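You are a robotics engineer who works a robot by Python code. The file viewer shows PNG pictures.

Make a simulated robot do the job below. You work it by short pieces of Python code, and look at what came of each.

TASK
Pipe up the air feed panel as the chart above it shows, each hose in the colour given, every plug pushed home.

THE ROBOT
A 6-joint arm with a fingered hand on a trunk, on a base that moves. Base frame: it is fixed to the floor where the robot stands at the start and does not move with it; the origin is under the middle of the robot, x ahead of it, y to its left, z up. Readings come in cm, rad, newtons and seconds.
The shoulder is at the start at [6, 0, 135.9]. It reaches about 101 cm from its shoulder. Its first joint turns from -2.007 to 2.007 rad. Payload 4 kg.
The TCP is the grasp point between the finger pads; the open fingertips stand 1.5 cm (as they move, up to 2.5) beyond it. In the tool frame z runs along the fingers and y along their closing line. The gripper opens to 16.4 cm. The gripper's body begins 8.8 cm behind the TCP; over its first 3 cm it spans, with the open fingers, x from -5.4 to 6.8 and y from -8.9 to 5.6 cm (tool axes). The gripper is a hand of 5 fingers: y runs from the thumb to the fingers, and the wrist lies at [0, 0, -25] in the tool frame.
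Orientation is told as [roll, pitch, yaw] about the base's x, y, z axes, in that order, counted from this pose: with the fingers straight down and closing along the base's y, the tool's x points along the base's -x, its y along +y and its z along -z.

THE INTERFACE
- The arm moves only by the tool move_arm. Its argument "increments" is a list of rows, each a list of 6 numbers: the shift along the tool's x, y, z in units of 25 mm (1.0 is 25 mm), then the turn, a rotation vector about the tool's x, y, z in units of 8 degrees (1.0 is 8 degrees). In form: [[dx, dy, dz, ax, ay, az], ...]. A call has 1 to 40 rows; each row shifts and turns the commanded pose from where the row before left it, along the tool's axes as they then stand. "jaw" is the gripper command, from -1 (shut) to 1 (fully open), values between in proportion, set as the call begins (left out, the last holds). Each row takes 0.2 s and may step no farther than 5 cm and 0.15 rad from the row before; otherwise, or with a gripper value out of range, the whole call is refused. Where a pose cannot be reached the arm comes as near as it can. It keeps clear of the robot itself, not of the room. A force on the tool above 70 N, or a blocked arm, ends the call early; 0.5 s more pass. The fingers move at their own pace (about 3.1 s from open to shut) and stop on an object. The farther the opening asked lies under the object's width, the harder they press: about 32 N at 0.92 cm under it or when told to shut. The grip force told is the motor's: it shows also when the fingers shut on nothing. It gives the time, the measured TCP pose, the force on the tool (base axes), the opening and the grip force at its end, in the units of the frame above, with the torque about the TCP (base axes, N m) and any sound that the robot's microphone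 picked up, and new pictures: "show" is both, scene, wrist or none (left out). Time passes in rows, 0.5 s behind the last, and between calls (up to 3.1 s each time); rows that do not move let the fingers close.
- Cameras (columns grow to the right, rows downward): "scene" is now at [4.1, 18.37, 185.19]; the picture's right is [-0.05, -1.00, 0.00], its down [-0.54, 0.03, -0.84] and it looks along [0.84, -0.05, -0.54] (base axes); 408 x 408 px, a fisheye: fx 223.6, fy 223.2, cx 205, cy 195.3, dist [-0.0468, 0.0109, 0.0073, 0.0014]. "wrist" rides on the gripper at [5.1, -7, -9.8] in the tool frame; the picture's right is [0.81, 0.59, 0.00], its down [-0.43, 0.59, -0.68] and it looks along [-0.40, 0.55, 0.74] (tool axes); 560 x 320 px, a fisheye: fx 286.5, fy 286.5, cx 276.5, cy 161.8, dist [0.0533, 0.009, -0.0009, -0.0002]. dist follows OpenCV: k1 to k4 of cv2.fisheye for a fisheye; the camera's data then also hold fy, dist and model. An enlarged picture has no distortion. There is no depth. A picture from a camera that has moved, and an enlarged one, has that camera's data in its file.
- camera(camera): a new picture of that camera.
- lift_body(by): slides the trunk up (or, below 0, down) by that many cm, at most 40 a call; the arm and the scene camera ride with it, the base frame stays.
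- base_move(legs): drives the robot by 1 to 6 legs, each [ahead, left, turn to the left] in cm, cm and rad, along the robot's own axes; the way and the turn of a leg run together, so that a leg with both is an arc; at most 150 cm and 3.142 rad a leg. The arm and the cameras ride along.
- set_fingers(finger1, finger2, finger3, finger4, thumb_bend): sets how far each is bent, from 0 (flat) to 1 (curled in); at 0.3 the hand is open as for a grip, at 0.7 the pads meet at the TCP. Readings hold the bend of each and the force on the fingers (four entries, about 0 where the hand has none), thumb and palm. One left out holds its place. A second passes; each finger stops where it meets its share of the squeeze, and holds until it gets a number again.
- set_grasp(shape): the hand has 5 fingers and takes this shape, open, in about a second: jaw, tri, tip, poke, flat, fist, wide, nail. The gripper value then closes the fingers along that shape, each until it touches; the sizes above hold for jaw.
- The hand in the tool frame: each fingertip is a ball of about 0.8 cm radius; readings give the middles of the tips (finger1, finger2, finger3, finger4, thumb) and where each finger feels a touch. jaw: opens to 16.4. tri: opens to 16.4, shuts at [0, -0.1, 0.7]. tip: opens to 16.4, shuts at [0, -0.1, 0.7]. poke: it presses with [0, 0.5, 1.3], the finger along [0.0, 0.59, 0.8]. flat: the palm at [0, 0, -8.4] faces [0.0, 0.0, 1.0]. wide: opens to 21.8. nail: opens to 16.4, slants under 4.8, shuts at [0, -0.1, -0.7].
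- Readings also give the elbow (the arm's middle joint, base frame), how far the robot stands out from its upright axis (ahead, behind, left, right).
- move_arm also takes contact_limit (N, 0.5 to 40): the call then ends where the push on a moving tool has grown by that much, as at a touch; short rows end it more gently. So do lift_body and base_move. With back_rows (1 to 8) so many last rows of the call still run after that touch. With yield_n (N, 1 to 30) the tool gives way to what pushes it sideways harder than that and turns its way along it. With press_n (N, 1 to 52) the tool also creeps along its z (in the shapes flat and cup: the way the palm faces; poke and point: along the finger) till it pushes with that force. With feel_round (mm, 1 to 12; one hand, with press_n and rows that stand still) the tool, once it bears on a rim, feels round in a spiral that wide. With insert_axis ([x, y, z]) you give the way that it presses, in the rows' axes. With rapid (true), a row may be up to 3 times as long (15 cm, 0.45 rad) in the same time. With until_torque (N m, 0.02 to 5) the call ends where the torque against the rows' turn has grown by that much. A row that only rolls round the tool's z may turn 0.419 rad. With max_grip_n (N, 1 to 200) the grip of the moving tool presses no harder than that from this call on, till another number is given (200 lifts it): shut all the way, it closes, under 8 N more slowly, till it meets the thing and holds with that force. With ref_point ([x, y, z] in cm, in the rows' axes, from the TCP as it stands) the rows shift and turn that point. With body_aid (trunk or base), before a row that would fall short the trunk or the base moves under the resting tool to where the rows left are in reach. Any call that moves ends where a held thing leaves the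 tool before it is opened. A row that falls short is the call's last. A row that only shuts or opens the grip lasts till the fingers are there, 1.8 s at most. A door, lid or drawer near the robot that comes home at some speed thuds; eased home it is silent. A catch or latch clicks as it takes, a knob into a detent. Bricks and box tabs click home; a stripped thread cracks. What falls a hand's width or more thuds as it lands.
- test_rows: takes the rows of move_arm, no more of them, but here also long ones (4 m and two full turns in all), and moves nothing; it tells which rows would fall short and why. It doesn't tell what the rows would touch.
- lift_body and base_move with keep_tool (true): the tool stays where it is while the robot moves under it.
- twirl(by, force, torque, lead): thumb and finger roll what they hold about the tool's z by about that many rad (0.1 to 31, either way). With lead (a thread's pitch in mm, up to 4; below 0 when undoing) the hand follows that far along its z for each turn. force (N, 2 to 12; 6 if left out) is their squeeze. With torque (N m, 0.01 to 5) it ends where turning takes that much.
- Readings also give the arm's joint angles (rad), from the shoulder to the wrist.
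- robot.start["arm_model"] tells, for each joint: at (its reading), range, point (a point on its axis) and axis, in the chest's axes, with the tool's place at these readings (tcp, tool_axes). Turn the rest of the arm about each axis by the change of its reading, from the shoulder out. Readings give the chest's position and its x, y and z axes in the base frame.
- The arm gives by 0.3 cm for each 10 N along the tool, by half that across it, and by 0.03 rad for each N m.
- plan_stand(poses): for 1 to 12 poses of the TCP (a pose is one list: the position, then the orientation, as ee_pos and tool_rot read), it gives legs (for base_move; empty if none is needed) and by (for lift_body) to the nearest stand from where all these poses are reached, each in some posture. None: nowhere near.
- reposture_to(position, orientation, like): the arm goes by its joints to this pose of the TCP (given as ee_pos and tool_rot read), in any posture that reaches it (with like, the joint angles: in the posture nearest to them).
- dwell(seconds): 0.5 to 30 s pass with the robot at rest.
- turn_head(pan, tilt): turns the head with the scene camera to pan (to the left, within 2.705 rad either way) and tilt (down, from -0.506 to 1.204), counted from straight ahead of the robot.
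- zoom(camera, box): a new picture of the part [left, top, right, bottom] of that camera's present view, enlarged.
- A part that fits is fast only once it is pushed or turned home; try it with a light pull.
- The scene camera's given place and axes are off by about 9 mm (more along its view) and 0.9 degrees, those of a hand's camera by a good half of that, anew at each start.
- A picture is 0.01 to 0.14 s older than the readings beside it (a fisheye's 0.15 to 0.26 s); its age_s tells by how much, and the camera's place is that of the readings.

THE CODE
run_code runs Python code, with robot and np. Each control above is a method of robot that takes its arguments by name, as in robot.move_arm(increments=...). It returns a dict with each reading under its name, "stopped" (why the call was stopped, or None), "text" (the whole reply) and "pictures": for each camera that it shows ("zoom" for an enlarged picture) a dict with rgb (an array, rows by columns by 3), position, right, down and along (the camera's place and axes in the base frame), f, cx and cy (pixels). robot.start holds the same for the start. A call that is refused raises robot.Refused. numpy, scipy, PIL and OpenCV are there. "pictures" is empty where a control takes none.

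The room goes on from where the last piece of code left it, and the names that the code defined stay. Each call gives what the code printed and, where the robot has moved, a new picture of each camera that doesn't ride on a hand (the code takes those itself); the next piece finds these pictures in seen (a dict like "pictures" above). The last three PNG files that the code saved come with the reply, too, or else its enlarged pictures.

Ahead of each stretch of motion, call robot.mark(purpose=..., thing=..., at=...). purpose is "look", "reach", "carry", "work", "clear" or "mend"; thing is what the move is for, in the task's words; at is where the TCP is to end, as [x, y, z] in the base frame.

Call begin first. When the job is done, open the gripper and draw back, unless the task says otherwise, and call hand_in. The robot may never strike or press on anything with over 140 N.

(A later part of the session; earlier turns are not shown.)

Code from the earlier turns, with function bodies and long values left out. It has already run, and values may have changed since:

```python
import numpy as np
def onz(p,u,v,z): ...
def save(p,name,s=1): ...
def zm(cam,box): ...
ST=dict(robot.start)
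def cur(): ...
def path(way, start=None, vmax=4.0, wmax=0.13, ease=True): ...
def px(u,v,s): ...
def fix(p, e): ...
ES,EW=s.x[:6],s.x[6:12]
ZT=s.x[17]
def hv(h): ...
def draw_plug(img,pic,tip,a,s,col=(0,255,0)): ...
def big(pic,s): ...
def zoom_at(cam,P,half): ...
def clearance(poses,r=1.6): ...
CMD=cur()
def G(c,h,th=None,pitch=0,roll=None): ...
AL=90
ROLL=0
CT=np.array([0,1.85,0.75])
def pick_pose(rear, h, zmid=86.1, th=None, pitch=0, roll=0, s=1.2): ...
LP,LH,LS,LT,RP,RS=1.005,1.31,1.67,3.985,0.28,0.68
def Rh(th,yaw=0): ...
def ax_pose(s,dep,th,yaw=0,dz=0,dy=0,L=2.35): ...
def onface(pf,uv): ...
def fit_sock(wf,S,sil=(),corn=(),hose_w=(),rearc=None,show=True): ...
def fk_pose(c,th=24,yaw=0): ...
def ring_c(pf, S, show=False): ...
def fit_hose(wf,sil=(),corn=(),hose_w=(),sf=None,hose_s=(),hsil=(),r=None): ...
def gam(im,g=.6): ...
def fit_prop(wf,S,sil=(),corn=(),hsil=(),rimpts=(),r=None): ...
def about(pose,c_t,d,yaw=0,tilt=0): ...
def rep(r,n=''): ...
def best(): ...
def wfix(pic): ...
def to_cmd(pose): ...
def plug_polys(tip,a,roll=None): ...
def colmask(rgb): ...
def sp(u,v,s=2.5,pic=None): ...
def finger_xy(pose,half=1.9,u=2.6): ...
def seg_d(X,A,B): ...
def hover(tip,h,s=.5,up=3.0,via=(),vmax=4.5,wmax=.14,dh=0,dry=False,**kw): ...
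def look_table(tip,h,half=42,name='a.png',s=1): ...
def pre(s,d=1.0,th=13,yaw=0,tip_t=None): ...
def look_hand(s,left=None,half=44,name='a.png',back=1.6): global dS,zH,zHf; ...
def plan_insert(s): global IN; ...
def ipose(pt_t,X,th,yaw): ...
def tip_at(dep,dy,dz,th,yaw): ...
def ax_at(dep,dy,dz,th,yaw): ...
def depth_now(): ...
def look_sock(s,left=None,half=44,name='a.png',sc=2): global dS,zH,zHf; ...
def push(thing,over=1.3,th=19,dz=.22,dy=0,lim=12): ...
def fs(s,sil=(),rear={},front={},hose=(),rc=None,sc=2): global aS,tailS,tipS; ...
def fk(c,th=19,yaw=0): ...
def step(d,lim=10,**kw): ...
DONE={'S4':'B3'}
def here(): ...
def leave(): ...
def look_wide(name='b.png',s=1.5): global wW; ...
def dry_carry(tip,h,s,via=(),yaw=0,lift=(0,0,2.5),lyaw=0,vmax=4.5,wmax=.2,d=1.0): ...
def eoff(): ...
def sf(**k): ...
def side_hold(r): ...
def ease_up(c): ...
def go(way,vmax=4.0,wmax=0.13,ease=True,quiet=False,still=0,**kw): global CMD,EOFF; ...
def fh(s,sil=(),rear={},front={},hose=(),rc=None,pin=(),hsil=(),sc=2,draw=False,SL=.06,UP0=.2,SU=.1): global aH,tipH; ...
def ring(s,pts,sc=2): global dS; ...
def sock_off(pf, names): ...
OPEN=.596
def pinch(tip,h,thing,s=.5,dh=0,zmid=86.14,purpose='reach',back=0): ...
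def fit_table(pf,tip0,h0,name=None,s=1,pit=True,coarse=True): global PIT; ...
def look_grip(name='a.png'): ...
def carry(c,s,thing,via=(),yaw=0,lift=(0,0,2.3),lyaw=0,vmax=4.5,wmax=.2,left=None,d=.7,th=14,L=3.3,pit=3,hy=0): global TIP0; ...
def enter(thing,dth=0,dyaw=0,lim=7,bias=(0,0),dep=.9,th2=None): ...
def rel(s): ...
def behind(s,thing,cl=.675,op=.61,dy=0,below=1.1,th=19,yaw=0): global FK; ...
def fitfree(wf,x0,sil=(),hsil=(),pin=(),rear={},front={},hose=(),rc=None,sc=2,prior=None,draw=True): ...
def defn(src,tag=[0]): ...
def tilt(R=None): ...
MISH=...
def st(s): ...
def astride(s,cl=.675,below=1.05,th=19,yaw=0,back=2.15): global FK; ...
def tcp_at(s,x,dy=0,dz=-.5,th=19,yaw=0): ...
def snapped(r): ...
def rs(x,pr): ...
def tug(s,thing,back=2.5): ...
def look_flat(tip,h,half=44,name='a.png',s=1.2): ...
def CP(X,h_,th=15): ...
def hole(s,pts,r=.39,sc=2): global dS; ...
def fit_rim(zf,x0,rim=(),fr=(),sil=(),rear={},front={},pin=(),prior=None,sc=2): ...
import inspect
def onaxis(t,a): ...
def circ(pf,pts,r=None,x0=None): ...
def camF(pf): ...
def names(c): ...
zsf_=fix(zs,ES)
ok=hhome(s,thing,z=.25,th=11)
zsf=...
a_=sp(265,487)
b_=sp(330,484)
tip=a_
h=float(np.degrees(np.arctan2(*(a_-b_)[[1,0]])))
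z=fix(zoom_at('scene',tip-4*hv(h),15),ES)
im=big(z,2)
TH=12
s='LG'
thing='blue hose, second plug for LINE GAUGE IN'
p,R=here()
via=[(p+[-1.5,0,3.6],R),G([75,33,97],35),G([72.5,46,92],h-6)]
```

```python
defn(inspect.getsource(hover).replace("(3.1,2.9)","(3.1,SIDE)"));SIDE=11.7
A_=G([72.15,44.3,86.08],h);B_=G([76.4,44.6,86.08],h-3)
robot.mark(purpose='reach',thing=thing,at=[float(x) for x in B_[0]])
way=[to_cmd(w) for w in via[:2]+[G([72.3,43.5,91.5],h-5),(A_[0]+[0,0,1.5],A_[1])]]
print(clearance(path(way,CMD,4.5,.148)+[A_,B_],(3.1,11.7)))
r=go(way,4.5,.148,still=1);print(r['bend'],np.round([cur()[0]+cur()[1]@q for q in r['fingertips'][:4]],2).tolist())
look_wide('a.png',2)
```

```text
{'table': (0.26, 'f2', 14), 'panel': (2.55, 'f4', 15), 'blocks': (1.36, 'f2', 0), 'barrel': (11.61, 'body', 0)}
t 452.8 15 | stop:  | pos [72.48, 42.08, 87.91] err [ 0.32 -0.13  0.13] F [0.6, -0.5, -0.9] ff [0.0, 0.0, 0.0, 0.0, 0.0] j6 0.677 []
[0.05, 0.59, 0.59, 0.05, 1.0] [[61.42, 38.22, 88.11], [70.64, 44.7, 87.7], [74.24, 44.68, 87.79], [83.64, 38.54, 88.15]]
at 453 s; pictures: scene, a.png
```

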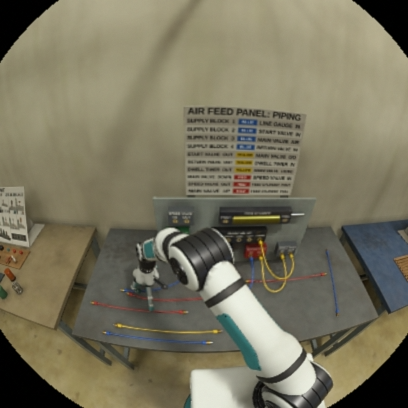

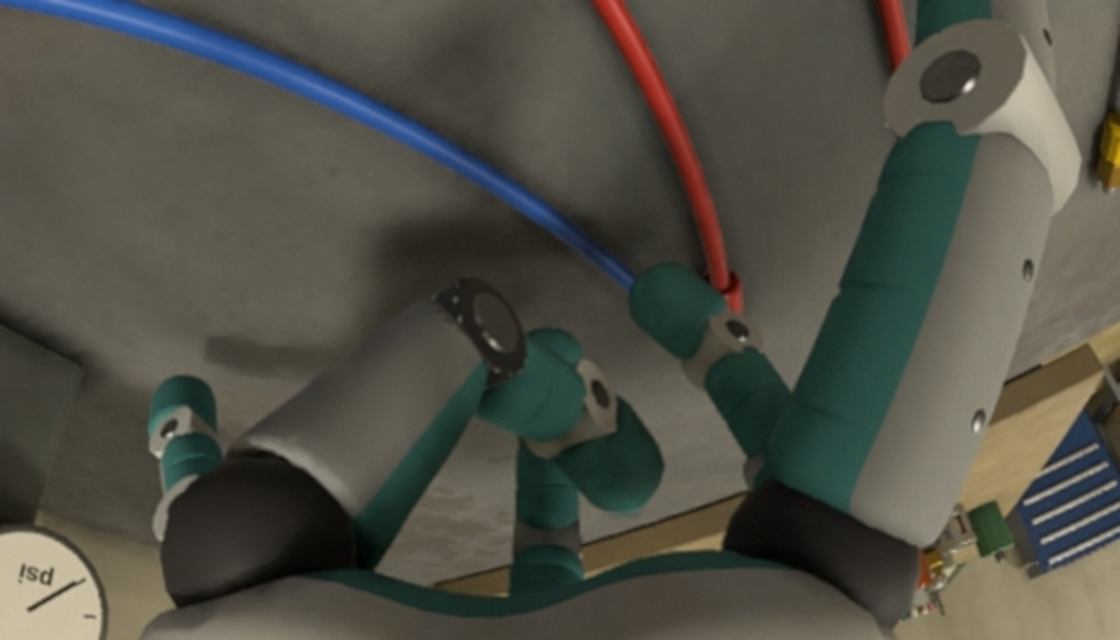

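```python
import inspect
names=[k for k,v in globals().items() if callable(v) and not k.startswith('_')]
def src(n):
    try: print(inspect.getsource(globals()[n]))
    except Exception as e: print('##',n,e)
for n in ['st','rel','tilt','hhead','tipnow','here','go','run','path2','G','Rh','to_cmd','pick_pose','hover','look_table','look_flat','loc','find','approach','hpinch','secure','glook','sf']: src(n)
```

```text
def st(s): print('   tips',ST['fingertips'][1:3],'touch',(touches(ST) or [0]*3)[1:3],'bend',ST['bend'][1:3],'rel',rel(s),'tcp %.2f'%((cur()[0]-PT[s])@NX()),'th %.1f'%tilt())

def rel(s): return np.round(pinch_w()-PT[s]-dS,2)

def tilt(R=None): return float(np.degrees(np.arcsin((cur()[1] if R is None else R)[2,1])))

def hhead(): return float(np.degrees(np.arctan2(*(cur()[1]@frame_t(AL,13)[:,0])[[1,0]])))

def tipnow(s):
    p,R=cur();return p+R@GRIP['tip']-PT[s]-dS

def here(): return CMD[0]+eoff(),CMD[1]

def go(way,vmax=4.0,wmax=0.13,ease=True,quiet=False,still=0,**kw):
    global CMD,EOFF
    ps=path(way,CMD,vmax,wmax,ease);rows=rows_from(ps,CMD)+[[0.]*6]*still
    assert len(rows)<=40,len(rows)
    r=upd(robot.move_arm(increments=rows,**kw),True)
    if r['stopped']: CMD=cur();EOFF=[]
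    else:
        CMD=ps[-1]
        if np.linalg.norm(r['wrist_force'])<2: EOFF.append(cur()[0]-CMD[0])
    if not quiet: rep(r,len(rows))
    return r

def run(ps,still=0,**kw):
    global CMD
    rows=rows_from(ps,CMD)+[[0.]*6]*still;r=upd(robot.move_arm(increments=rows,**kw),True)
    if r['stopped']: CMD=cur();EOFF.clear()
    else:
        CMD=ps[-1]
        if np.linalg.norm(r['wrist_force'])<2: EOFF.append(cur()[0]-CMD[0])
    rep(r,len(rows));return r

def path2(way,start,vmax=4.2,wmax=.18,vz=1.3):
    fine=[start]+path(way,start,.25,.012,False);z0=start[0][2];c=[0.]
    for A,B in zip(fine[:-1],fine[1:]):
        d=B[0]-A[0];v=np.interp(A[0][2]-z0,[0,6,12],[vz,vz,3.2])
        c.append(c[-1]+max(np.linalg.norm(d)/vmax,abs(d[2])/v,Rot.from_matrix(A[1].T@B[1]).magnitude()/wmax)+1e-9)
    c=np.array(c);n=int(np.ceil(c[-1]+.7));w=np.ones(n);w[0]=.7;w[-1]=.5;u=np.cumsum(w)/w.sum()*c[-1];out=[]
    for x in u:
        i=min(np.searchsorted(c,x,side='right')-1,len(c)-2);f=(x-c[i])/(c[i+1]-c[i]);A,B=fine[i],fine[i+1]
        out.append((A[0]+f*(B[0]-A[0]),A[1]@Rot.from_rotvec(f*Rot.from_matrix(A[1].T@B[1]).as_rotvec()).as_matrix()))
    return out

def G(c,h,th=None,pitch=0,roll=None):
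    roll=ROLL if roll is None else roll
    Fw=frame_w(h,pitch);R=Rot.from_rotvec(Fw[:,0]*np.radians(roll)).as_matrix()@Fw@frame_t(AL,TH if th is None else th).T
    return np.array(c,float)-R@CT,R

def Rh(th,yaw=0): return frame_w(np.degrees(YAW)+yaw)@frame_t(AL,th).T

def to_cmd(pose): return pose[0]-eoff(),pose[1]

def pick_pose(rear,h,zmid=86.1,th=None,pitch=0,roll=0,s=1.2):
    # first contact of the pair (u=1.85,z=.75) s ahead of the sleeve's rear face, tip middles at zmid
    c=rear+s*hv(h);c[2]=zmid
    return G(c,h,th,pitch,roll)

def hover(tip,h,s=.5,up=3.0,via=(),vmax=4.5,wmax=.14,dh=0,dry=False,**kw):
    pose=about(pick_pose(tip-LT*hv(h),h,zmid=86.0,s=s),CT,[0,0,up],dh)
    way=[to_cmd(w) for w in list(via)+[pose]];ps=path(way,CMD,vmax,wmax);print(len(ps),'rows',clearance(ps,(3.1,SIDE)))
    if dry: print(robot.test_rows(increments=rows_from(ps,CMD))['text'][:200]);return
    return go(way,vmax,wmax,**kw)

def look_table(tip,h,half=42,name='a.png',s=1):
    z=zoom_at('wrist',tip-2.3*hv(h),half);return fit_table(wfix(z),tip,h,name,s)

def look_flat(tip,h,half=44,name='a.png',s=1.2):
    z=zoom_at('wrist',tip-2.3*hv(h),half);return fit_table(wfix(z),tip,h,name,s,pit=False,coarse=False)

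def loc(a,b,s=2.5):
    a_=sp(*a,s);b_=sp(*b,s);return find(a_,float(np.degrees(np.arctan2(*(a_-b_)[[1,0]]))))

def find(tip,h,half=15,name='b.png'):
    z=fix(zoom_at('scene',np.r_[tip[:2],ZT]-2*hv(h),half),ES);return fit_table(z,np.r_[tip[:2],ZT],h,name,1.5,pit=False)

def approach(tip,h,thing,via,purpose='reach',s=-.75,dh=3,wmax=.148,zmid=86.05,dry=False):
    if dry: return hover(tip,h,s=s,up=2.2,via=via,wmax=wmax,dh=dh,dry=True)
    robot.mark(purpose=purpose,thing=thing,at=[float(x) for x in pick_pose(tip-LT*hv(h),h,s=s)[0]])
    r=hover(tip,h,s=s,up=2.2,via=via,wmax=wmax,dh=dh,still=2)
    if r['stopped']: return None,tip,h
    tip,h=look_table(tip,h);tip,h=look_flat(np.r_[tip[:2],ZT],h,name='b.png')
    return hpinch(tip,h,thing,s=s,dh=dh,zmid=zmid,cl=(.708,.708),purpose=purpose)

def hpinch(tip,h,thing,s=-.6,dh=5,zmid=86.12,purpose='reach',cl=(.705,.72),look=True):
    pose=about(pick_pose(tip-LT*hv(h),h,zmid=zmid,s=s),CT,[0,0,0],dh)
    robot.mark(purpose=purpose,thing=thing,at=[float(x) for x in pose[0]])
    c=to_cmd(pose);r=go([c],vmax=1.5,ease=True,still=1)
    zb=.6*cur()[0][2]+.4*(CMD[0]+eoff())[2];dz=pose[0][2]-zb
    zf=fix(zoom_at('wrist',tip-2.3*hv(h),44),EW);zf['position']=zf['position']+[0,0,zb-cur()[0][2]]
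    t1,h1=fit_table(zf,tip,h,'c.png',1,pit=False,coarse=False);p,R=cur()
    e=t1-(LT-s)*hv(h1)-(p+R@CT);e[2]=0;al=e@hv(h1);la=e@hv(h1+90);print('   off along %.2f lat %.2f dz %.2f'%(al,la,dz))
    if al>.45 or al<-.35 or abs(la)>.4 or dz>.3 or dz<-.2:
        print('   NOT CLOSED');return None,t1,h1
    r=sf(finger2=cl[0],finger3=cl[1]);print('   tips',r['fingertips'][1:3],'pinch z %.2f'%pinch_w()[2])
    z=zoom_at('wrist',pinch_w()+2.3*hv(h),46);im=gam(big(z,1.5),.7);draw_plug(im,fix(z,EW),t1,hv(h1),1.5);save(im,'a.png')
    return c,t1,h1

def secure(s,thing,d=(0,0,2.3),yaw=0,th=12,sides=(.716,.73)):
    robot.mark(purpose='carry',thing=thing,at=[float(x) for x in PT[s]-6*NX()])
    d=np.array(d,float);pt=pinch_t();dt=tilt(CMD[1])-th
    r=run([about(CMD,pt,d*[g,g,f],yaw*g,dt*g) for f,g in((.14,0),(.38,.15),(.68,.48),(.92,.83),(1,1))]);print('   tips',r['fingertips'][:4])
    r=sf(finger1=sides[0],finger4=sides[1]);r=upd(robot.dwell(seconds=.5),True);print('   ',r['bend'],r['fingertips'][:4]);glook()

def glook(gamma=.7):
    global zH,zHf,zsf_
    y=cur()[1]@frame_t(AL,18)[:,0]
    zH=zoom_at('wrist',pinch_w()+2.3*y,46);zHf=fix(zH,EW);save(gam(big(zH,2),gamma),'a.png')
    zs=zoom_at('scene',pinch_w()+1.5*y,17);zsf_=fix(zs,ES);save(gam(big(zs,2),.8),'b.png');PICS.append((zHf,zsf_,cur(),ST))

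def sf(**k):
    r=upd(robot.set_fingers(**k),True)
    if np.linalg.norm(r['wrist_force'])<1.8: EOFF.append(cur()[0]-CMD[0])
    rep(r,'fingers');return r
at 453 s; pictures: none, as the robot has not moved
```

```python
print(A_,B_,h,TH,SIDE,OPEN,ROLL,AL,CT,LT)
print(cur()[0],ST['fingertips'],ST['bend'])
zs=zm('scene',[40,150,200,310]);zsf=fix(zs,ES);save(gam(big(zs,2.2),.8),'a.png')
w=robot.camera(camera='wrist')['pictures']['wrist'];save(gam(big(w,1.6),.8),'b.png')
sc=robot.camera(camera='scene')['pictures']['scene'];save(gam(big(sc,2.2),.8),'c.png')
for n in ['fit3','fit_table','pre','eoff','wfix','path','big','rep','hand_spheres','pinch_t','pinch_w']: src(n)
```

```text
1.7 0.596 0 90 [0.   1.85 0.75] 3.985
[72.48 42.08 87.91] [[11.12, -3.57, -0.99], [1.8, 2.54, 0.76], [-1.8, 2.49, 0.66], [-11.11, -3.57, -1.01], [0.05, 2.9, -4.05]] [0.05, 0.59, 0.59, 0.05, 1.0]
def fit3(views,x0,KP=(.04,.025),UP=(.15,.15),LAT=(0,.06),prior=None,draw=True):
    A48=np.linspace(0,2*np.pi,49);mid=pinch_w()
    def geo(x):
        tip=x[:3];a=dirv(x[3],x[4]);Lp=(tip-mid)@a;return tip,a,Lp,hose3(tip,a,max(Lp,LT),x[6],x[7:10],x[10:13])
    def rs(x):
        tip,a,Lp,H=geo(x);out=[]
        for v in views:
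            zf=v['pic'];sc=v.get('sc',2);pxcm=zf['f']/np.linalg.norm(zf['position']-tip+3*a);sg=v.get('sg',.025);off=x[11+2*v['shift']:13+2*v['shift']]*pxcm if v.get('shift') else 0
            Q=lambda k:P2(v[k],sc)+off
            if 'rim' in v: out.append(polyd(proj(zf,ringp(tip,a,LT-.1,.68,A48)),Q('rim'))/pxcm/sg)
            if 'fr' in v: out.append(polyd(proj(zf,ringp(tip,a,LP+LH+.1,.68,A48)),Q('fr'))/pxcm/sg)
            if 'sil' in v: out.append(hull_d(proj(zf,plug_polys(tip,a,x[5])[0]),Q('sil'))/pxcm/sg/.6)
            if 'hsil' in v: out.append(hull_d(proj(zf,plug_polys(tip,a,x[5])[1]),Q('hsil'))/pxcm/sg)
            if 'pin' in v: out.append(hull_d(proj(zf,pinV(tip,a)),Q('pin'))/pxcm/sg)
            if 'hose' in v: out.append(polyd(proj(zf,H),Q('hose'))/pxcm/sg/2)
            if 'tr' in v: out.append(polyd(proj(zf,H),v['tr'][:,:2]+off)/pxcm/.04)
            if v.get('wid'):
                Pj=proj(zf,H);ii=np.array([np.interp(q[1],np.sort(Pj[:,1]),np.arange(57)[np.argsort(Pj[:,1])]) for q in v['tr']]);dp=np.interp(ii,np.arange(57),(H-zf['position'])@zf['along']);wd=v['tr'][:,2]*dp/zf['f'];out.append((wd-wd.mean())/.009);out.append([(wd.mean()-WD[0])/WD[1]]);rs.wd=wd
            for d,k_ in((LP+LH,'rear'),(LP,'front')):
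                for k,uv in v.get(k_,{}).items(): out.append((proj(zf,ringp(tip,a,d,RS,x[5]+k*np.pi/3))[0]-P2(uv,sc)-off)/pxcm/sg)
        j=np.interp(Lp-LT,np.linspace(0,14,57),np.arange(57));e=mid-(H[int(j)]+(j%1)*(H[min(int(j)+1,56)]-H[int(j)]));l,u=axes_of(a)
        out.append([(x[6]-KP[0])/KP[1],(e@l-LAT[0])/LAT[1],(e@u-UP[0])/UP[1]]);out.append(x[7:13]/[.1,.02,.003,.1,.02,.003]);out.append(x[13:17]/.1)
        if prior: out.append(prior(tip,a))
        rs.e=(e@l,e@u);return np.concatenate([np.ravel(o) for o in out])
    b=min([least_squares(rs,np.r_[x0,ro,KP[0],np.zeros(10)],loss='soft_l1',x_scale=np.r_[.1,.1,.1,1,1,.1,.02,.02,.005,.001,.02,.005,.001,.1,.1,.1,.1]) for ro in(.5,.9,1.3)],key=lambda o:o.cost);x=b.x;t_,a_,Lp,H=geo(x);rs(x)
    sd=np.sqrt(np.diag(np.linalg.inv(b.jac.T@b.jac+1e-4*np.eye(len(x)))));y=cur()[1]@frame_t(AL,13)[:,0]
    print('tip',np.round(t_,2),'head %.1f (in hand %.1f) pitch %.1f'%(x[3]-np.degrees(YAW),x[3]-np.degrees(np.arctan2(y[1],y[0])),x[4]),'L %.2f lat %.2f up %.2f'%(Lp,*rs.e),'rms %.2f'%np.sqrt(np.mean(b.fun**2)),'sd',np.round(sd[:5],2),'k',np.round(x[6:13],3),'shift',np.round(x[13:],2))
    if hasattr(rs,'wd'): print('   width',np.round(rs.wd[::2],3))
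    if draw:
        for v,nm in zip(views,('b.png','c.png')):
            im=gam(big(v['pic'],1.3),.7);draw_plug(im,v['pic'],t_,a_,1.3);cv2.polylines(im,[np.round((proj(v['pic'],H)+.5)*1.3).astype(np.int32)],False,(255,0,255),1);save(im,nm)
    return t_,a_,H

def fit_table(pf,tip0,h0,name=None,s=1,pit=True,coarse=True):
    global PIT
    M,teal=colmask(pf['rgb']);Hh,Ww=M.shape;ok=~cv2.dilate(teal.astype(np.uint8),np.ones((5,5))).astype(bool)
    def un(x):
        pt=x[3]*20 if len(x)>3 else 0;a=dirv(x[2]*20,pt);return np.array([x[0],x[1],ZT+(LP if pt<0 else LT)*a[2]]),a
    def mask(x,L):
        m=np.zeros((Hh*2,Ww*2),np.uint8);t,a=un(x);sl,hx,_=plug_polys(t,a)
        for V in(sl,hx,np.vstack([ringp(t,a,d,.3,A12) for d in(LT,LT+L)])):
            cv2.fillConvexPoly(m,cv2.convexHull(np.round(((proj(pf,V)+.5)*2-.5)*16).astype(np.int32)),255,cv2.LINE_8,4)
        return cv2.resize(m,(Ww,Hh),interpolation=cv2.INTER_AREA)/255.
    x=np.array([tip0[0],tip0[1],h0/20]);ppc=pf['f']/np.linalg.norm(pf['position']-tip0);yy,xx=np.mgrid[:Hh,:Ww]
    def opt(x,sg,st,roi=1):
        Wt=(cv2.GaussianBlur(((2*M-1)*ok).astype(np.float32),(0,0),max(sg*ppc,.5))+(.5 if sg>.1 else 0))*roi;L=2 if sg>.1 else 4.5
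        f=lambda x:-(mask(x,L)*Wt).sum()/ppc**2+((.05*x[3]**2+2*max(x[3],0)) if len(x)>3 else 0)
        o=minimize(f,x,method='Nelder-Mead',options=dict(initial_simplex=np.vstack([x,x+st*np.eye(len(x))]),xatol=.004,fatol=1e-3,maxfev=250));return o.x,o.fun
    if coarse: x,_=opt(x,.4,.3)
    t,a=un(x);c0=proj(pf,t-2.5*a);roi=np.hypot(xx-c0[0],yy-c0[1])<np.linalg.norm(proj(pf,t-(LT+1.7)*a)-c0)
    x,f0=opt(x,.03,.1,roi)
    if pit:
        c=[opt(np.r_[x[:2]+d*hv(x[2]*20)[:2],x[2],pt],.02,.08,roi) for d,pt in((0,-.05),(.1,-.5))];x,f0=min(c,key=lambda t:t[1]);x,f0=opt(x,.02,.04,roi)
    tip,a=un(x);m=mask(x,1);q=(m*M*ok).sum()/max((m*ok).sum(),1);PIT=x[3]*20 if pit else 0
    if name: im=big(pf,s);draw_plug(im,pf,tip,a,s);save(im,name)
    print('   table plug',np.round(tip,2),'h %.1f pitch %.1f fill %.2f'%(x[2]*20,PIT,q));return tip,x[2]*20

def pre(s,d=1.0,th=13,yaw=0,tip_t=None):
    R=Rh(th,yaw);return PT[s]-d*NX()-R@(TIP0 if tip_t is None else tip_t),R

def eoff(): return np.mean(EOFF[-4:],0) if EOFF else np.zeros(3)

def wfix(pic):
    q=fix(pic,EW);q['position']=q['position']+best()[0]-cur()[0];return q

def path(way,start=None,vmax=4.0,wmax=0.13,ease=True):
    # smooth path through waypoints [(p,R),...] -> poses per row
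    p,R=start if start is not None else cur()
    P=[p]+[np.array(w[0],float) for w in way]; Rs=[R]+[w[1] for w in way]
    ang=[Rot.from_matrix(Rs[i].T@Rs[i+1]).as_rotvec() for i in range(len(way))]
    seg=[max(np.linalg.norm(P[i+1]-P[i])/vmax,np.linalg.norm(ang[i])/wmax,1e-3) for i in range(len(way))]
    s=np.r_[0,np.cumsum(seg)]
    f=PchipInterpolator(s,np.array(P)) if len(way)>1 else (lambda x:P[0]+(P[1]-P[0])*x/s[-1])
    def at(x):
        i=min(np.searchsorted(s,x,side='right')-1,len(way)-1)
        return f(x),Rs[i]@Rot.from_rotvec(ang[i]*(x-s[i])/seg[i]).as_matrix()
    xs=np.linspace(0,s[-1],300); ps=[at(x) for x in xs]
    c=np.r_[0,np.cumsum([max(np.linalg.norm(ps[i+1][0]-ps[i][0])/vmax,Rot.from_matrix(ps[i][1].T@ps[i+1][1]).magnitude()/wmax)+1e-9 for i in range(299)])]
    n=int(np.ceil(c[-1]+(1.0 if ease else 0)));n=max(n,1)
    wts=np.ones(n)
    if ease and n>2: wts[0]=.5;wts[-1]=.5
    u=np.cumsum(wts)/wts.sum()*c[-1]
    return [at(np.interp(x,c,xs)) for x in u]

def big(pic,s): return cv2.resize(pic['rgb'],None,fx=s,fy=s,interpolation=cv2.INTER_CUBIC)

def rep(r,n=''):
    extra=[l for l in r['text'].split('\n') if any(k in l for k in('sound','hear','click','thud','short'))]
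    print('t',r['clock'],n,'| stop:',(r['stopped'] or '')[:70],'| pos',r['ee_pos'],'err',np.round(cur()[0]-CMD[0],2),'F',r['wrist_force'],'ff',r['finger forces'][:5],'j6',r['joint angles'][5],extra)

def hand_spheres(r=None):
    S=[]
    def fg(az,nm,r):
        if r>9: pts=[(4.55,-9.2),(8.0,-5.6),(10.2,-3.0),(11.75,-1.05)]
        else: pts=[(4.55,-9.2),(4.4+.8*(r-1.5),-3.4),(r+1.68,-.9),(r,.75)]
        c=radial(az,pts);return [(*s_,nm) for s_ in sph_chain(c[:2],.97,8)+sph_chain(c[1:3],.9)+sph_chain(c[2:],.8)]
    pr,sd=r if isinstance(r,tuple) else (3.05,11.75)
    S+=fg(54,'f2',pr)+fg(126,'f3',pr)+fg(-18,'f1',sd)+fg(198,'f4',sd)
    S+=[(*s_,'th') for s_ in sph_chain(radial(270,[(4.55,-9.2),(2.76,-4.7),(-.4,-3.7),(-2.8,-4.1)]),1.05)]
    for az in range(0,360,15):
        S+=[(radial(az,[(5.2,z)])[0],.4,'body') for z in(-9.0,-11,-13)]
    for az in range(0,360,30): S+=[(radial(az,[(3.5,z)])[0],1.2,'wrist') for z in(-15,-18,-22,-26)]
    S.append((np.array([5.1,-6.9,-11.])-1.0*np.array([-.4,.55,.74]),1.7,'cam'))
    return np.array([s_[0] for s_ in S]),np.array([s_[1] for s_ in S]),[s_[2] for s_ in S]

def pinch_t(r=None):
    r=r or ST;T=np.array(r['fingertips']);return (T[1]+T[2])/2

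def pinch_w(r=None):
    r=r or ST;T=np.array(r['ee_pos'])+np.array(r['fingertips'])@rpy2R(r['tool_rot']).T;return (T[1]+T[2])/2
at 453 s; pictures: a.png, b.png, c.png
```

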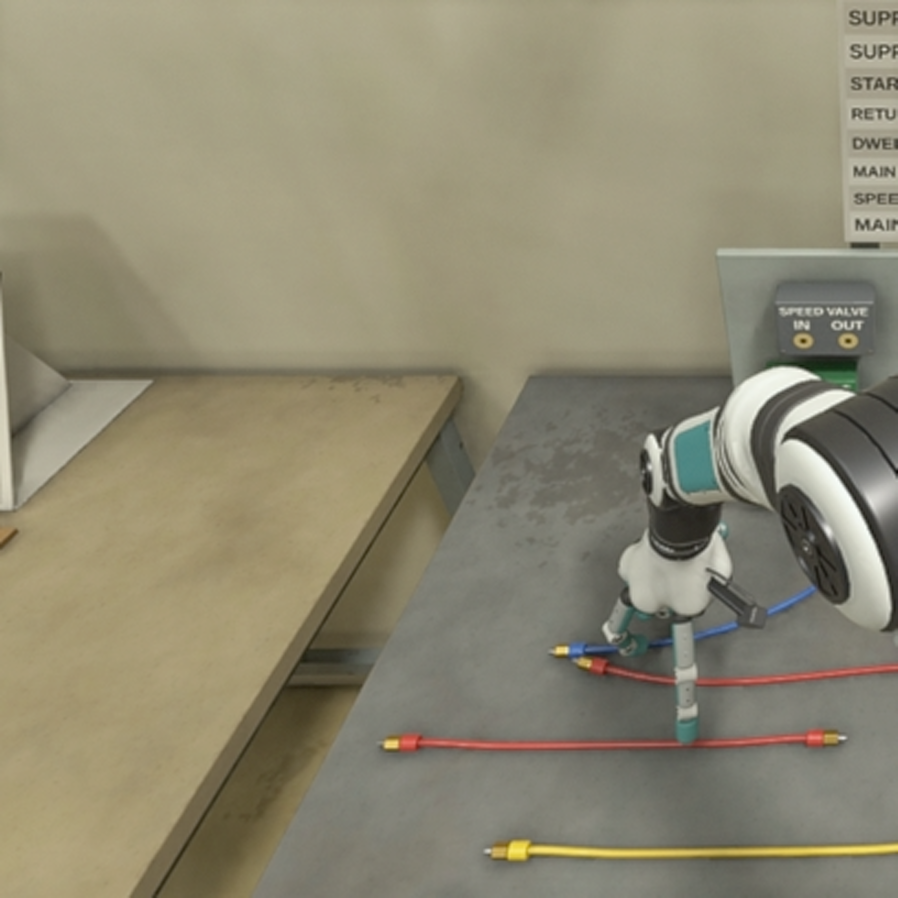

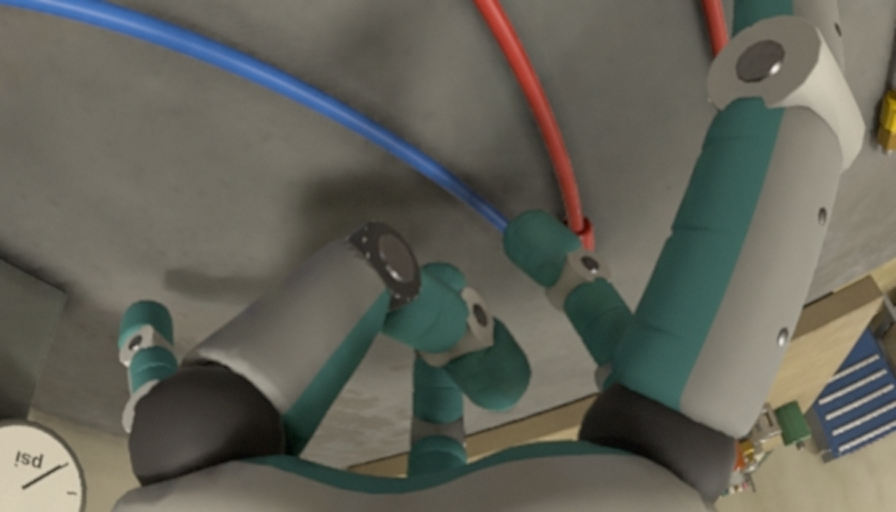

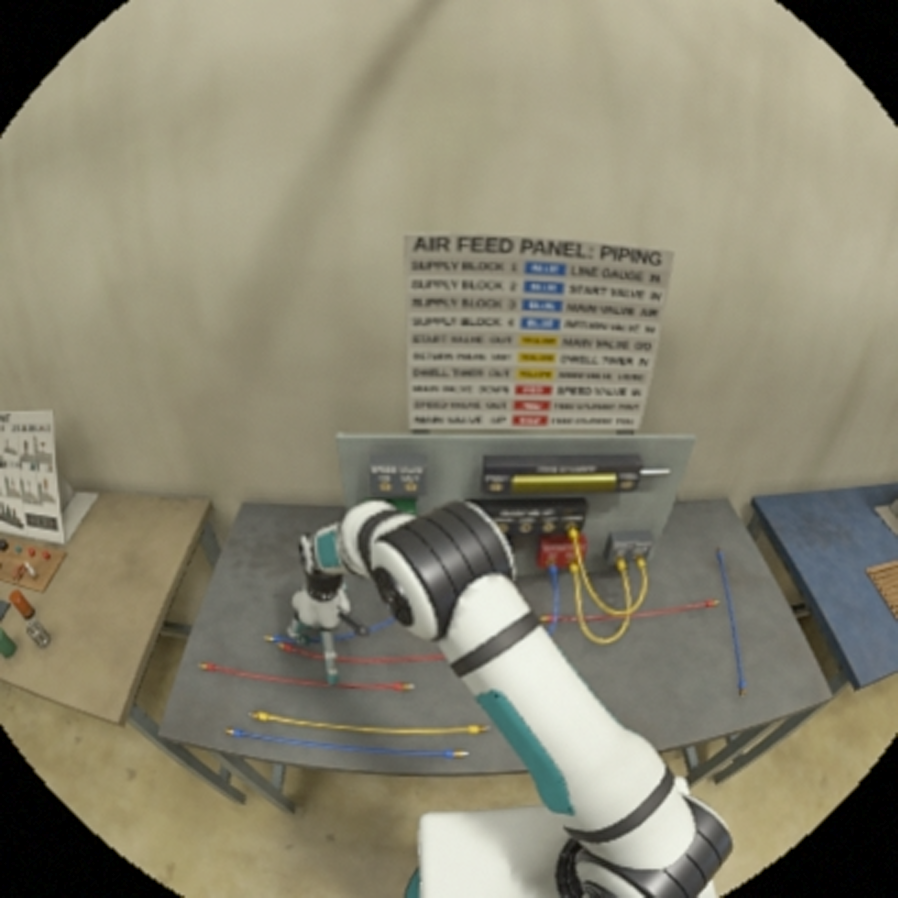

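```python
print(np.round(A_[0],2),np.round(B_[0],2),h,TH,SIDE)
A_=G([71.9,44.3,86.1],h);B_=G([76.0,44.8,86.1],h-3)
def tipsw(pose):
    return np.round(pose[0]+np.array(ST['fingertips'])@pose[1].T,2)
print(tipsw(A_));print(tipsw(B_))
ps=path([to_cmd(A_),to_cmd(B_)],CMD,1.6);print(len(ps),clearance(ps,(3.1,SIDE)))
wf=fix(w,EW)
for uv in [(470,195),(400,145),(300,85),(500,222),(565,170),(575,215),(540,95)]: print(uv,np.round(onz(wf,*px(*uv,1.6),85.45),2))
print(np.round(onz(wf,*px(65,292,1.6),85.07),2))
```

```text
[72.18 42.33 86.43] [76.33 42.64 86.43] 90.89709964603763 12 11.7
[[60.87 38.46 86.68]
 [70.09 44.95 86.23]
 [73.69 44.94 86.32]
 [83.1  38.81 86.69]
 [71.85 44.33 91.01]]
[[64.68 39.55 86.68]
 [74.23 45.54 86.23]
 [77.82 45.34 86.32]
 [86.89 38.73 86.69]
 [75.95 44.83 91.01]]
5 {'table': (0.14, 'f2', 1), 'panel': (3.16, 'f4', 4), 'blocks': (2.43, 'f4', 4), 'barrel': (28.37, 'wrist', 4)}
(470, 195) [71.96 44.06 85.45]
(400, 145) [72.49 40.62 85.45]
(300, 85) [73.28 36.97 85.45]
(500, 222) [71.83 46.13 85.45]
(565, 170) [68.58 45.25 85.45]
(575, 215) [69.21 47.86 85.45]
(540, 95) [67.95 41.77 85.45]
[90.65 36.01 85.07]
at 453 s; pictures: none, as the robot has not moved
```

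```python
s='LG';thing='blue hose, second plug for LINE GAUGE IN'
robot.mark(purpose='reach',thing=thing+' (slide it clear of the red plug)',at=[float(x) for x in B_[0]])
r=go([to_cmd(A_),to_cmd(B_)],vmax=1.3,still=2)
zs=zm('scene',[110,255,190,335]);zsf=fix(zs,ES);save(gam(big(zs,2.5),.8),'a.png')
w=robot.camera(camera='wrist')['pictures']['wrist'];save(gam(big(w,1.6),.8),'b.png')
print(zs['rgb'].shape)
```

```text
t 454.5 8 | stop:  | pos [75.78, 42.79, 86.36] err [ 0.02 -0.05  0.05] F [0.6, 0.6, 0.3] ff [0.1, 0.0, 0.1, 0.1, 0.0] j6 0.726 []
(408, 408, 3)
at 455 s; pictures: scene, a.png, b.png
```

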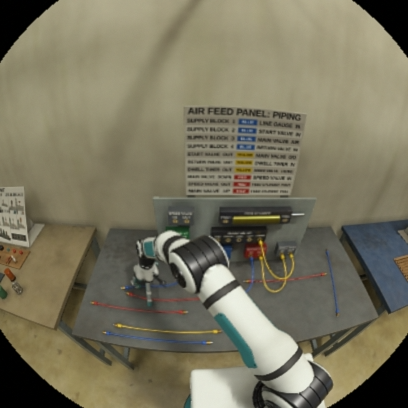

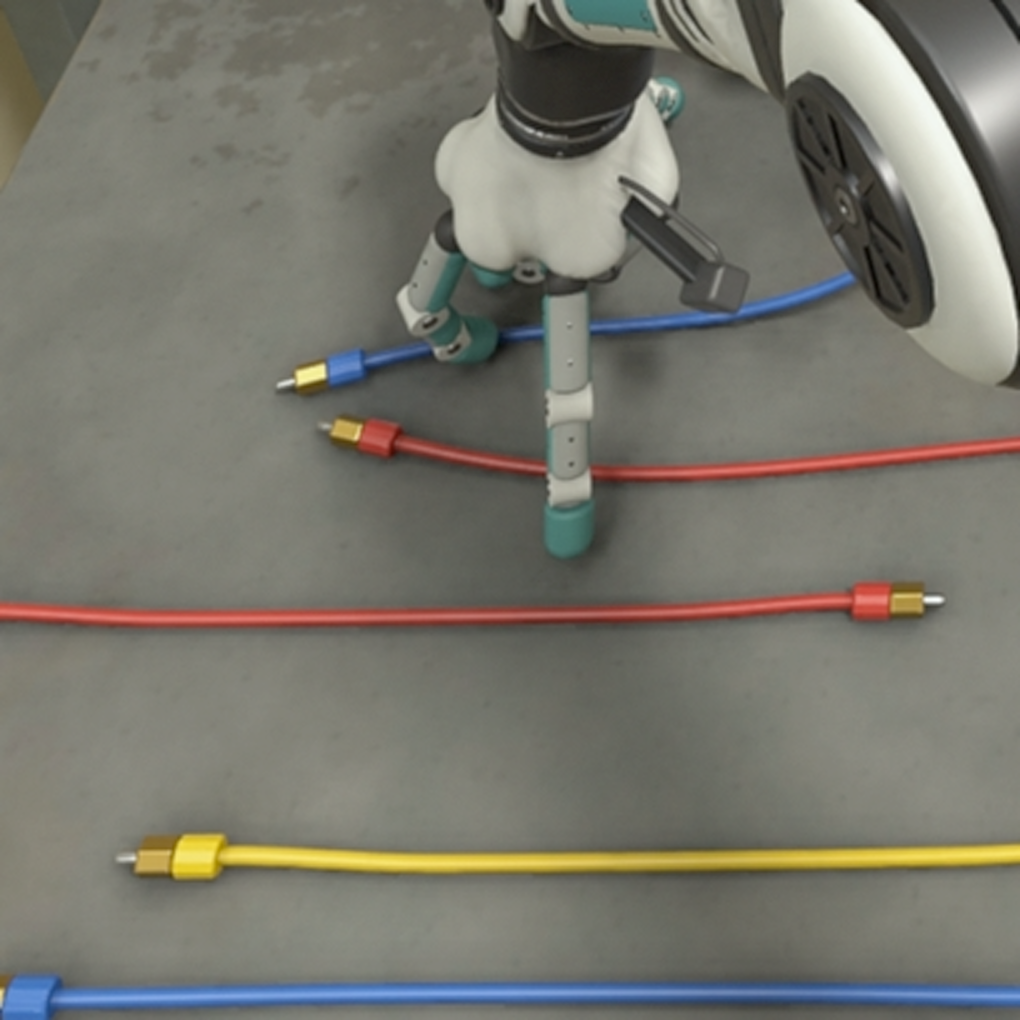

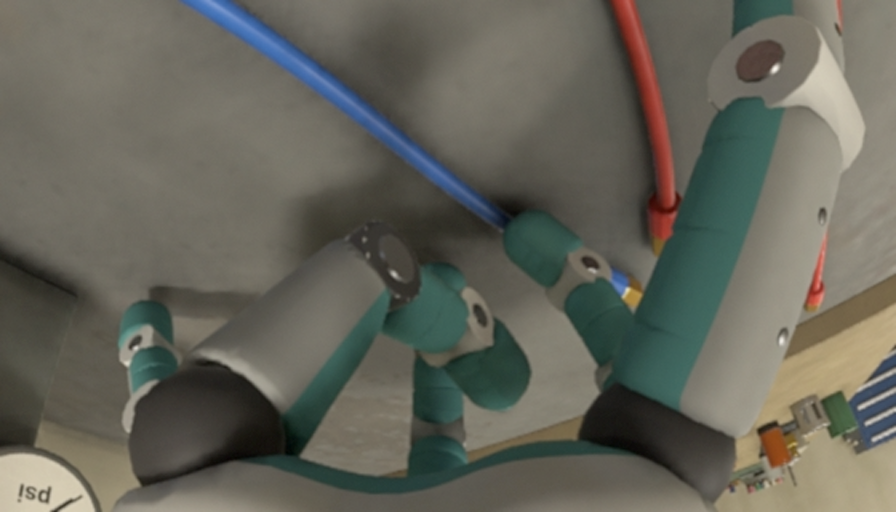

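```python
tip,h=loc((278,386),(362,362))
print(np.round(sp(318,426),2),np.round(sp(398,441),2))
pose=about(pick_pose(tip-LT*hv(h),h,zmid=86.17,s=-.75),CT,[0,0,0],3);print(tipsw(pose))
```

```text
table plug [72.28 54.56 85.75] h 105.4 pitch 0.0 fill 0.92
[70.31 51.98 85.75] [69.48 48.17 85.75]
[[64.78 41.11 86.75]
 [71.62 50.07 86.3 ]
 [75.05 51.14 86.39]
 [85.87 48.13 86.76]
 [73.48 50.01 91.08]]
at 455 s; pictures: b.png
```

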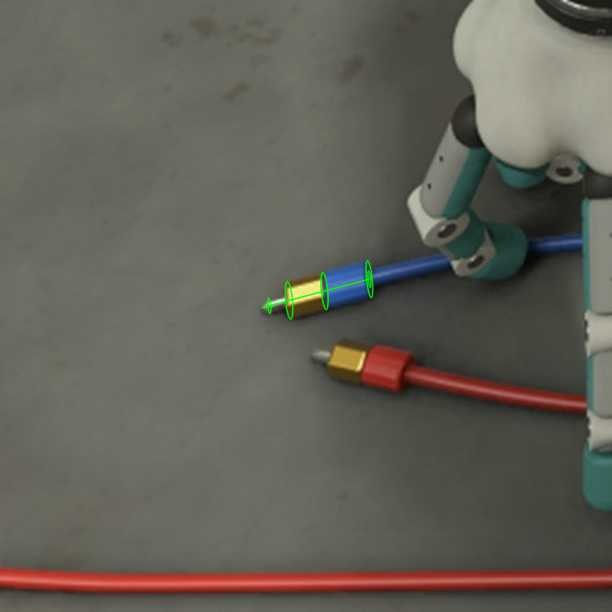

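```python
c,tip,h=hpinch(tip+.15*hv(h-90),h,thing,s=-.75,dh=3,zmid=86.17,cl=(.708,.708))
```

```text
t 456.2 6 | stop:  | pos [74.06, 48.27, 86.57] err [-0.13  0.08  0.16] F [0.1, 0.1, 0.5] ff [0.0, 0.0, 0.0, 0.0, 0.0] j6 0.878 []
   table plug [72.85 54.58 85.75] h 94.0 pitch 0.0 fill 0.91
   off along -0.26 lat 0.28 dz -0.04
t 457.4 fingers | stop:  | pos [74.16, 48.44, 86.86] err [-0.03  0.25  0.45] F [-0.6, 1.7, 5.1] ff [0.0, 3.0, 1.4, 0.0, 0.1] j6 0.88 []
   tips [[0.94, 1.16, 0.95], [-0.68, 0.78, 0.83]] pinch z 86.20
at 457 s; pictures: scene, c.png, a.png
```

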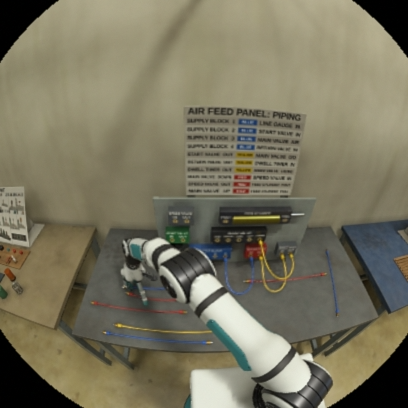

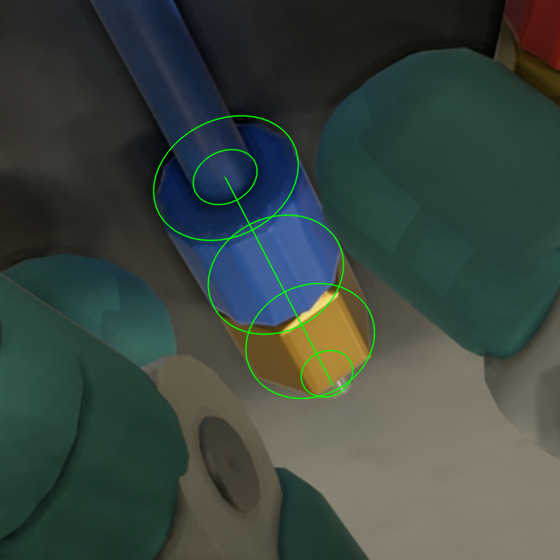

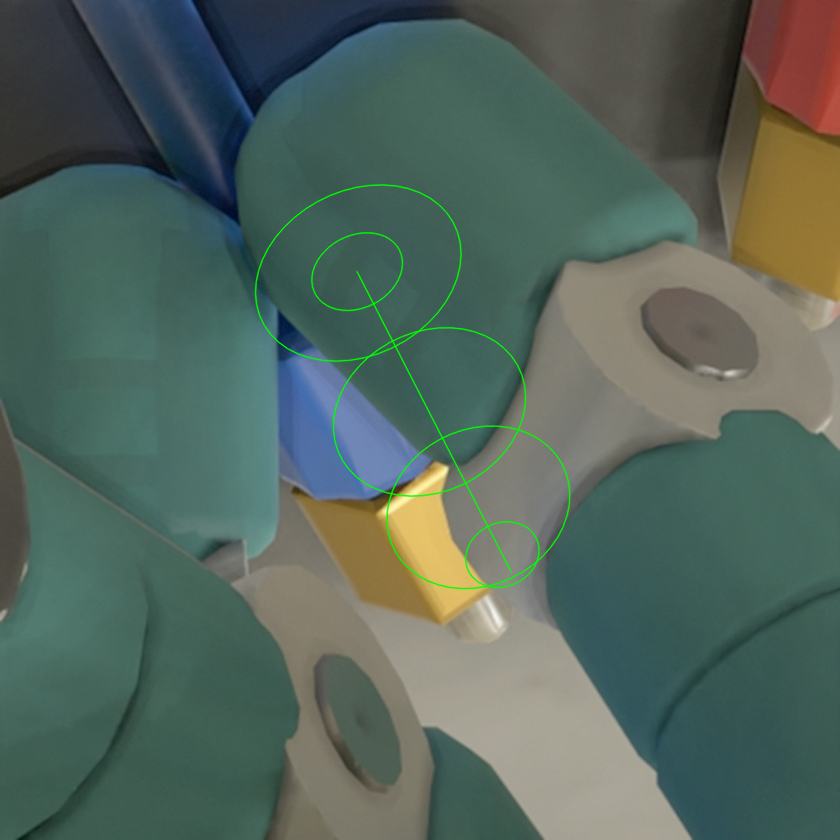

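```python
defn('''
def lift1(s,thing,d=(0,0,3.0),yaw=0):
    robot.mark(purpose='carry',thing=thing,at=[float(x) for x in PT[s]-6*NX()])
    d=np.array(d,float);pt=pinch_t();p0=(CMD[0],CMD[1])
    r=run([about(p0,pt,d*[g,g,f],yaw*g,0) for f,g in((.17,0),(.36,.15),(.62,.45),(.87,.8),(1,1))],still=1);print('   tips',r['fingertips'][:4]);glook()
def sides():
    r=sf(finger1=.715,finger4=.728);r=upd(robot.dwell(seconds=2.),True);print('   ',r['bend'],r['fingertips'][:4],r['finger forces']);glook()
''')
lift1(s,thing,(.5,-.3,3.1),-10)
```

```text
t 458.9 6 | stop:  | pos [74.65, 47.94, 89.48] err [ 0.15  0.12 -0.03] F [0.3, 0.6, -0.1] ff [0.0, 0.0, 0.1, 0.0, 0.0] j6 0.859 []
   tips [[11.12, -3.57, -0.99], [0.34, 0.29, 0.85], [-0.6, 0.58, 0.71], [-11.11, -3.57, -1.01]]
at 459 s; pictures: scene, a.png, b.png
```

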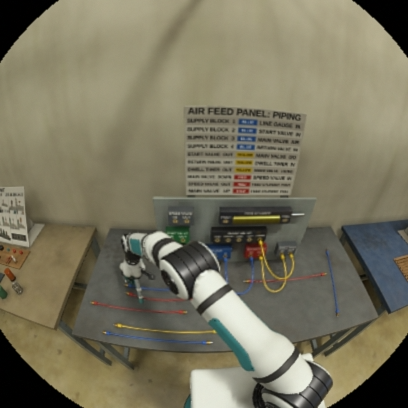

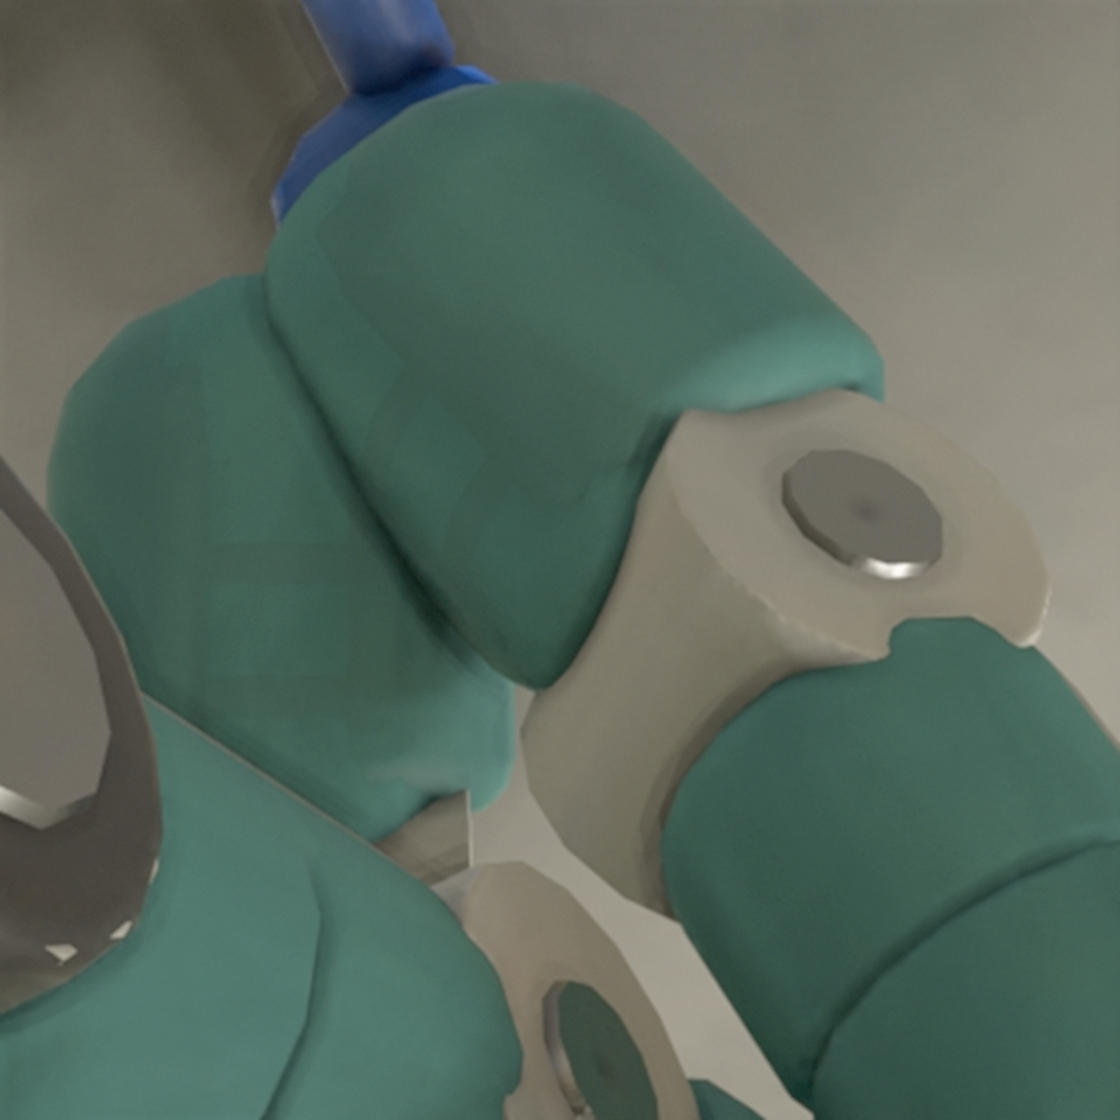

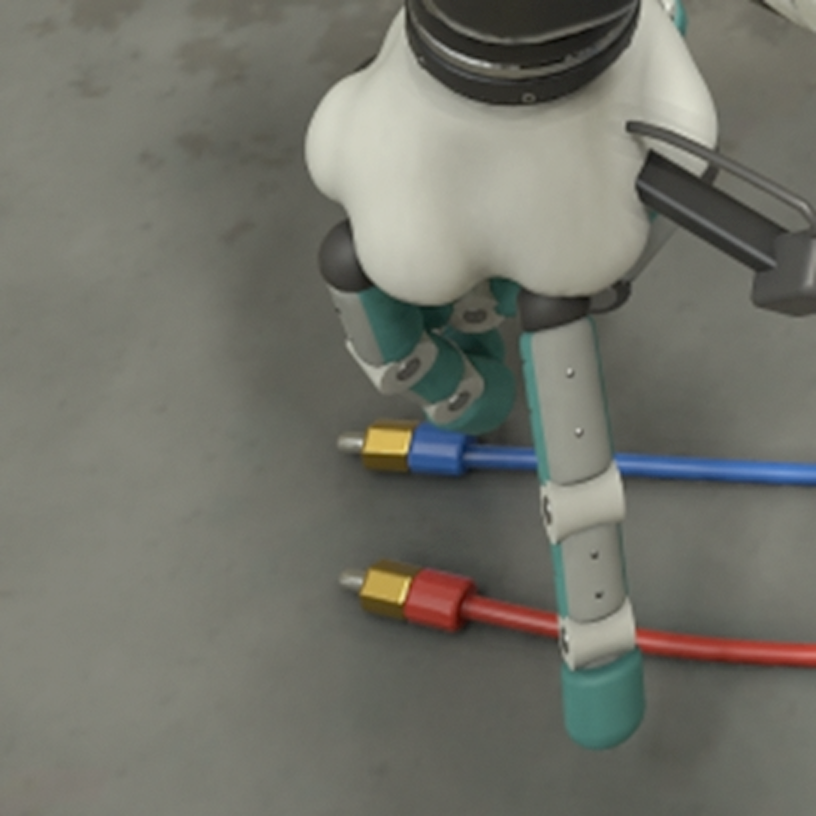

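```python
MISH.append('B2 second plug slipped at lift-off (stayed on table)')
zs=zm('scene',[110,255,190,335]);zsf=fix(zs,ES)
a_=onz(zsf_,*px(338,443,2),ZT);b_=onz(zsf_,*px(466,453,2),ZT)
tip,h=find(a_,float(np.degrees(np.arctan2(*(a_-b_)[[1,0]]))))
robot.mark(purpose='mend',thing=thing,at=[float(x) for x in pick_pose(tip-LT*hv(h),h,s=-.75)[0]])
sf(finger2=OPEN,finger3=OPEN)
tip,h=look_table(tip,h);tip,h=look_flat(np.r_[tip[:2],ZT],h,name='c.png')
```

```text
table plug [74.72 53.33 85.75] h 81.8 pitch 0.0 fill 0.89
t 460.4 fingers | stop:  | pos [74.66, 47.95, 89.46] err [ 0.16  0.13 -0.05] F [-0.6, -0.6, 0.1] ff [0.0, 0.0, 0.0, 0.1, 0.0] j6 0.86 []
   table plug [74.38 53.49 85.75] h 85.0 pitch -0.3 fill 0.95
   table plug [74.38 53.5  85.75] h 85.1 pitch 0.0 fill 0.94
at 460 s; pictures: scene, b.png, a.png, c.png
```

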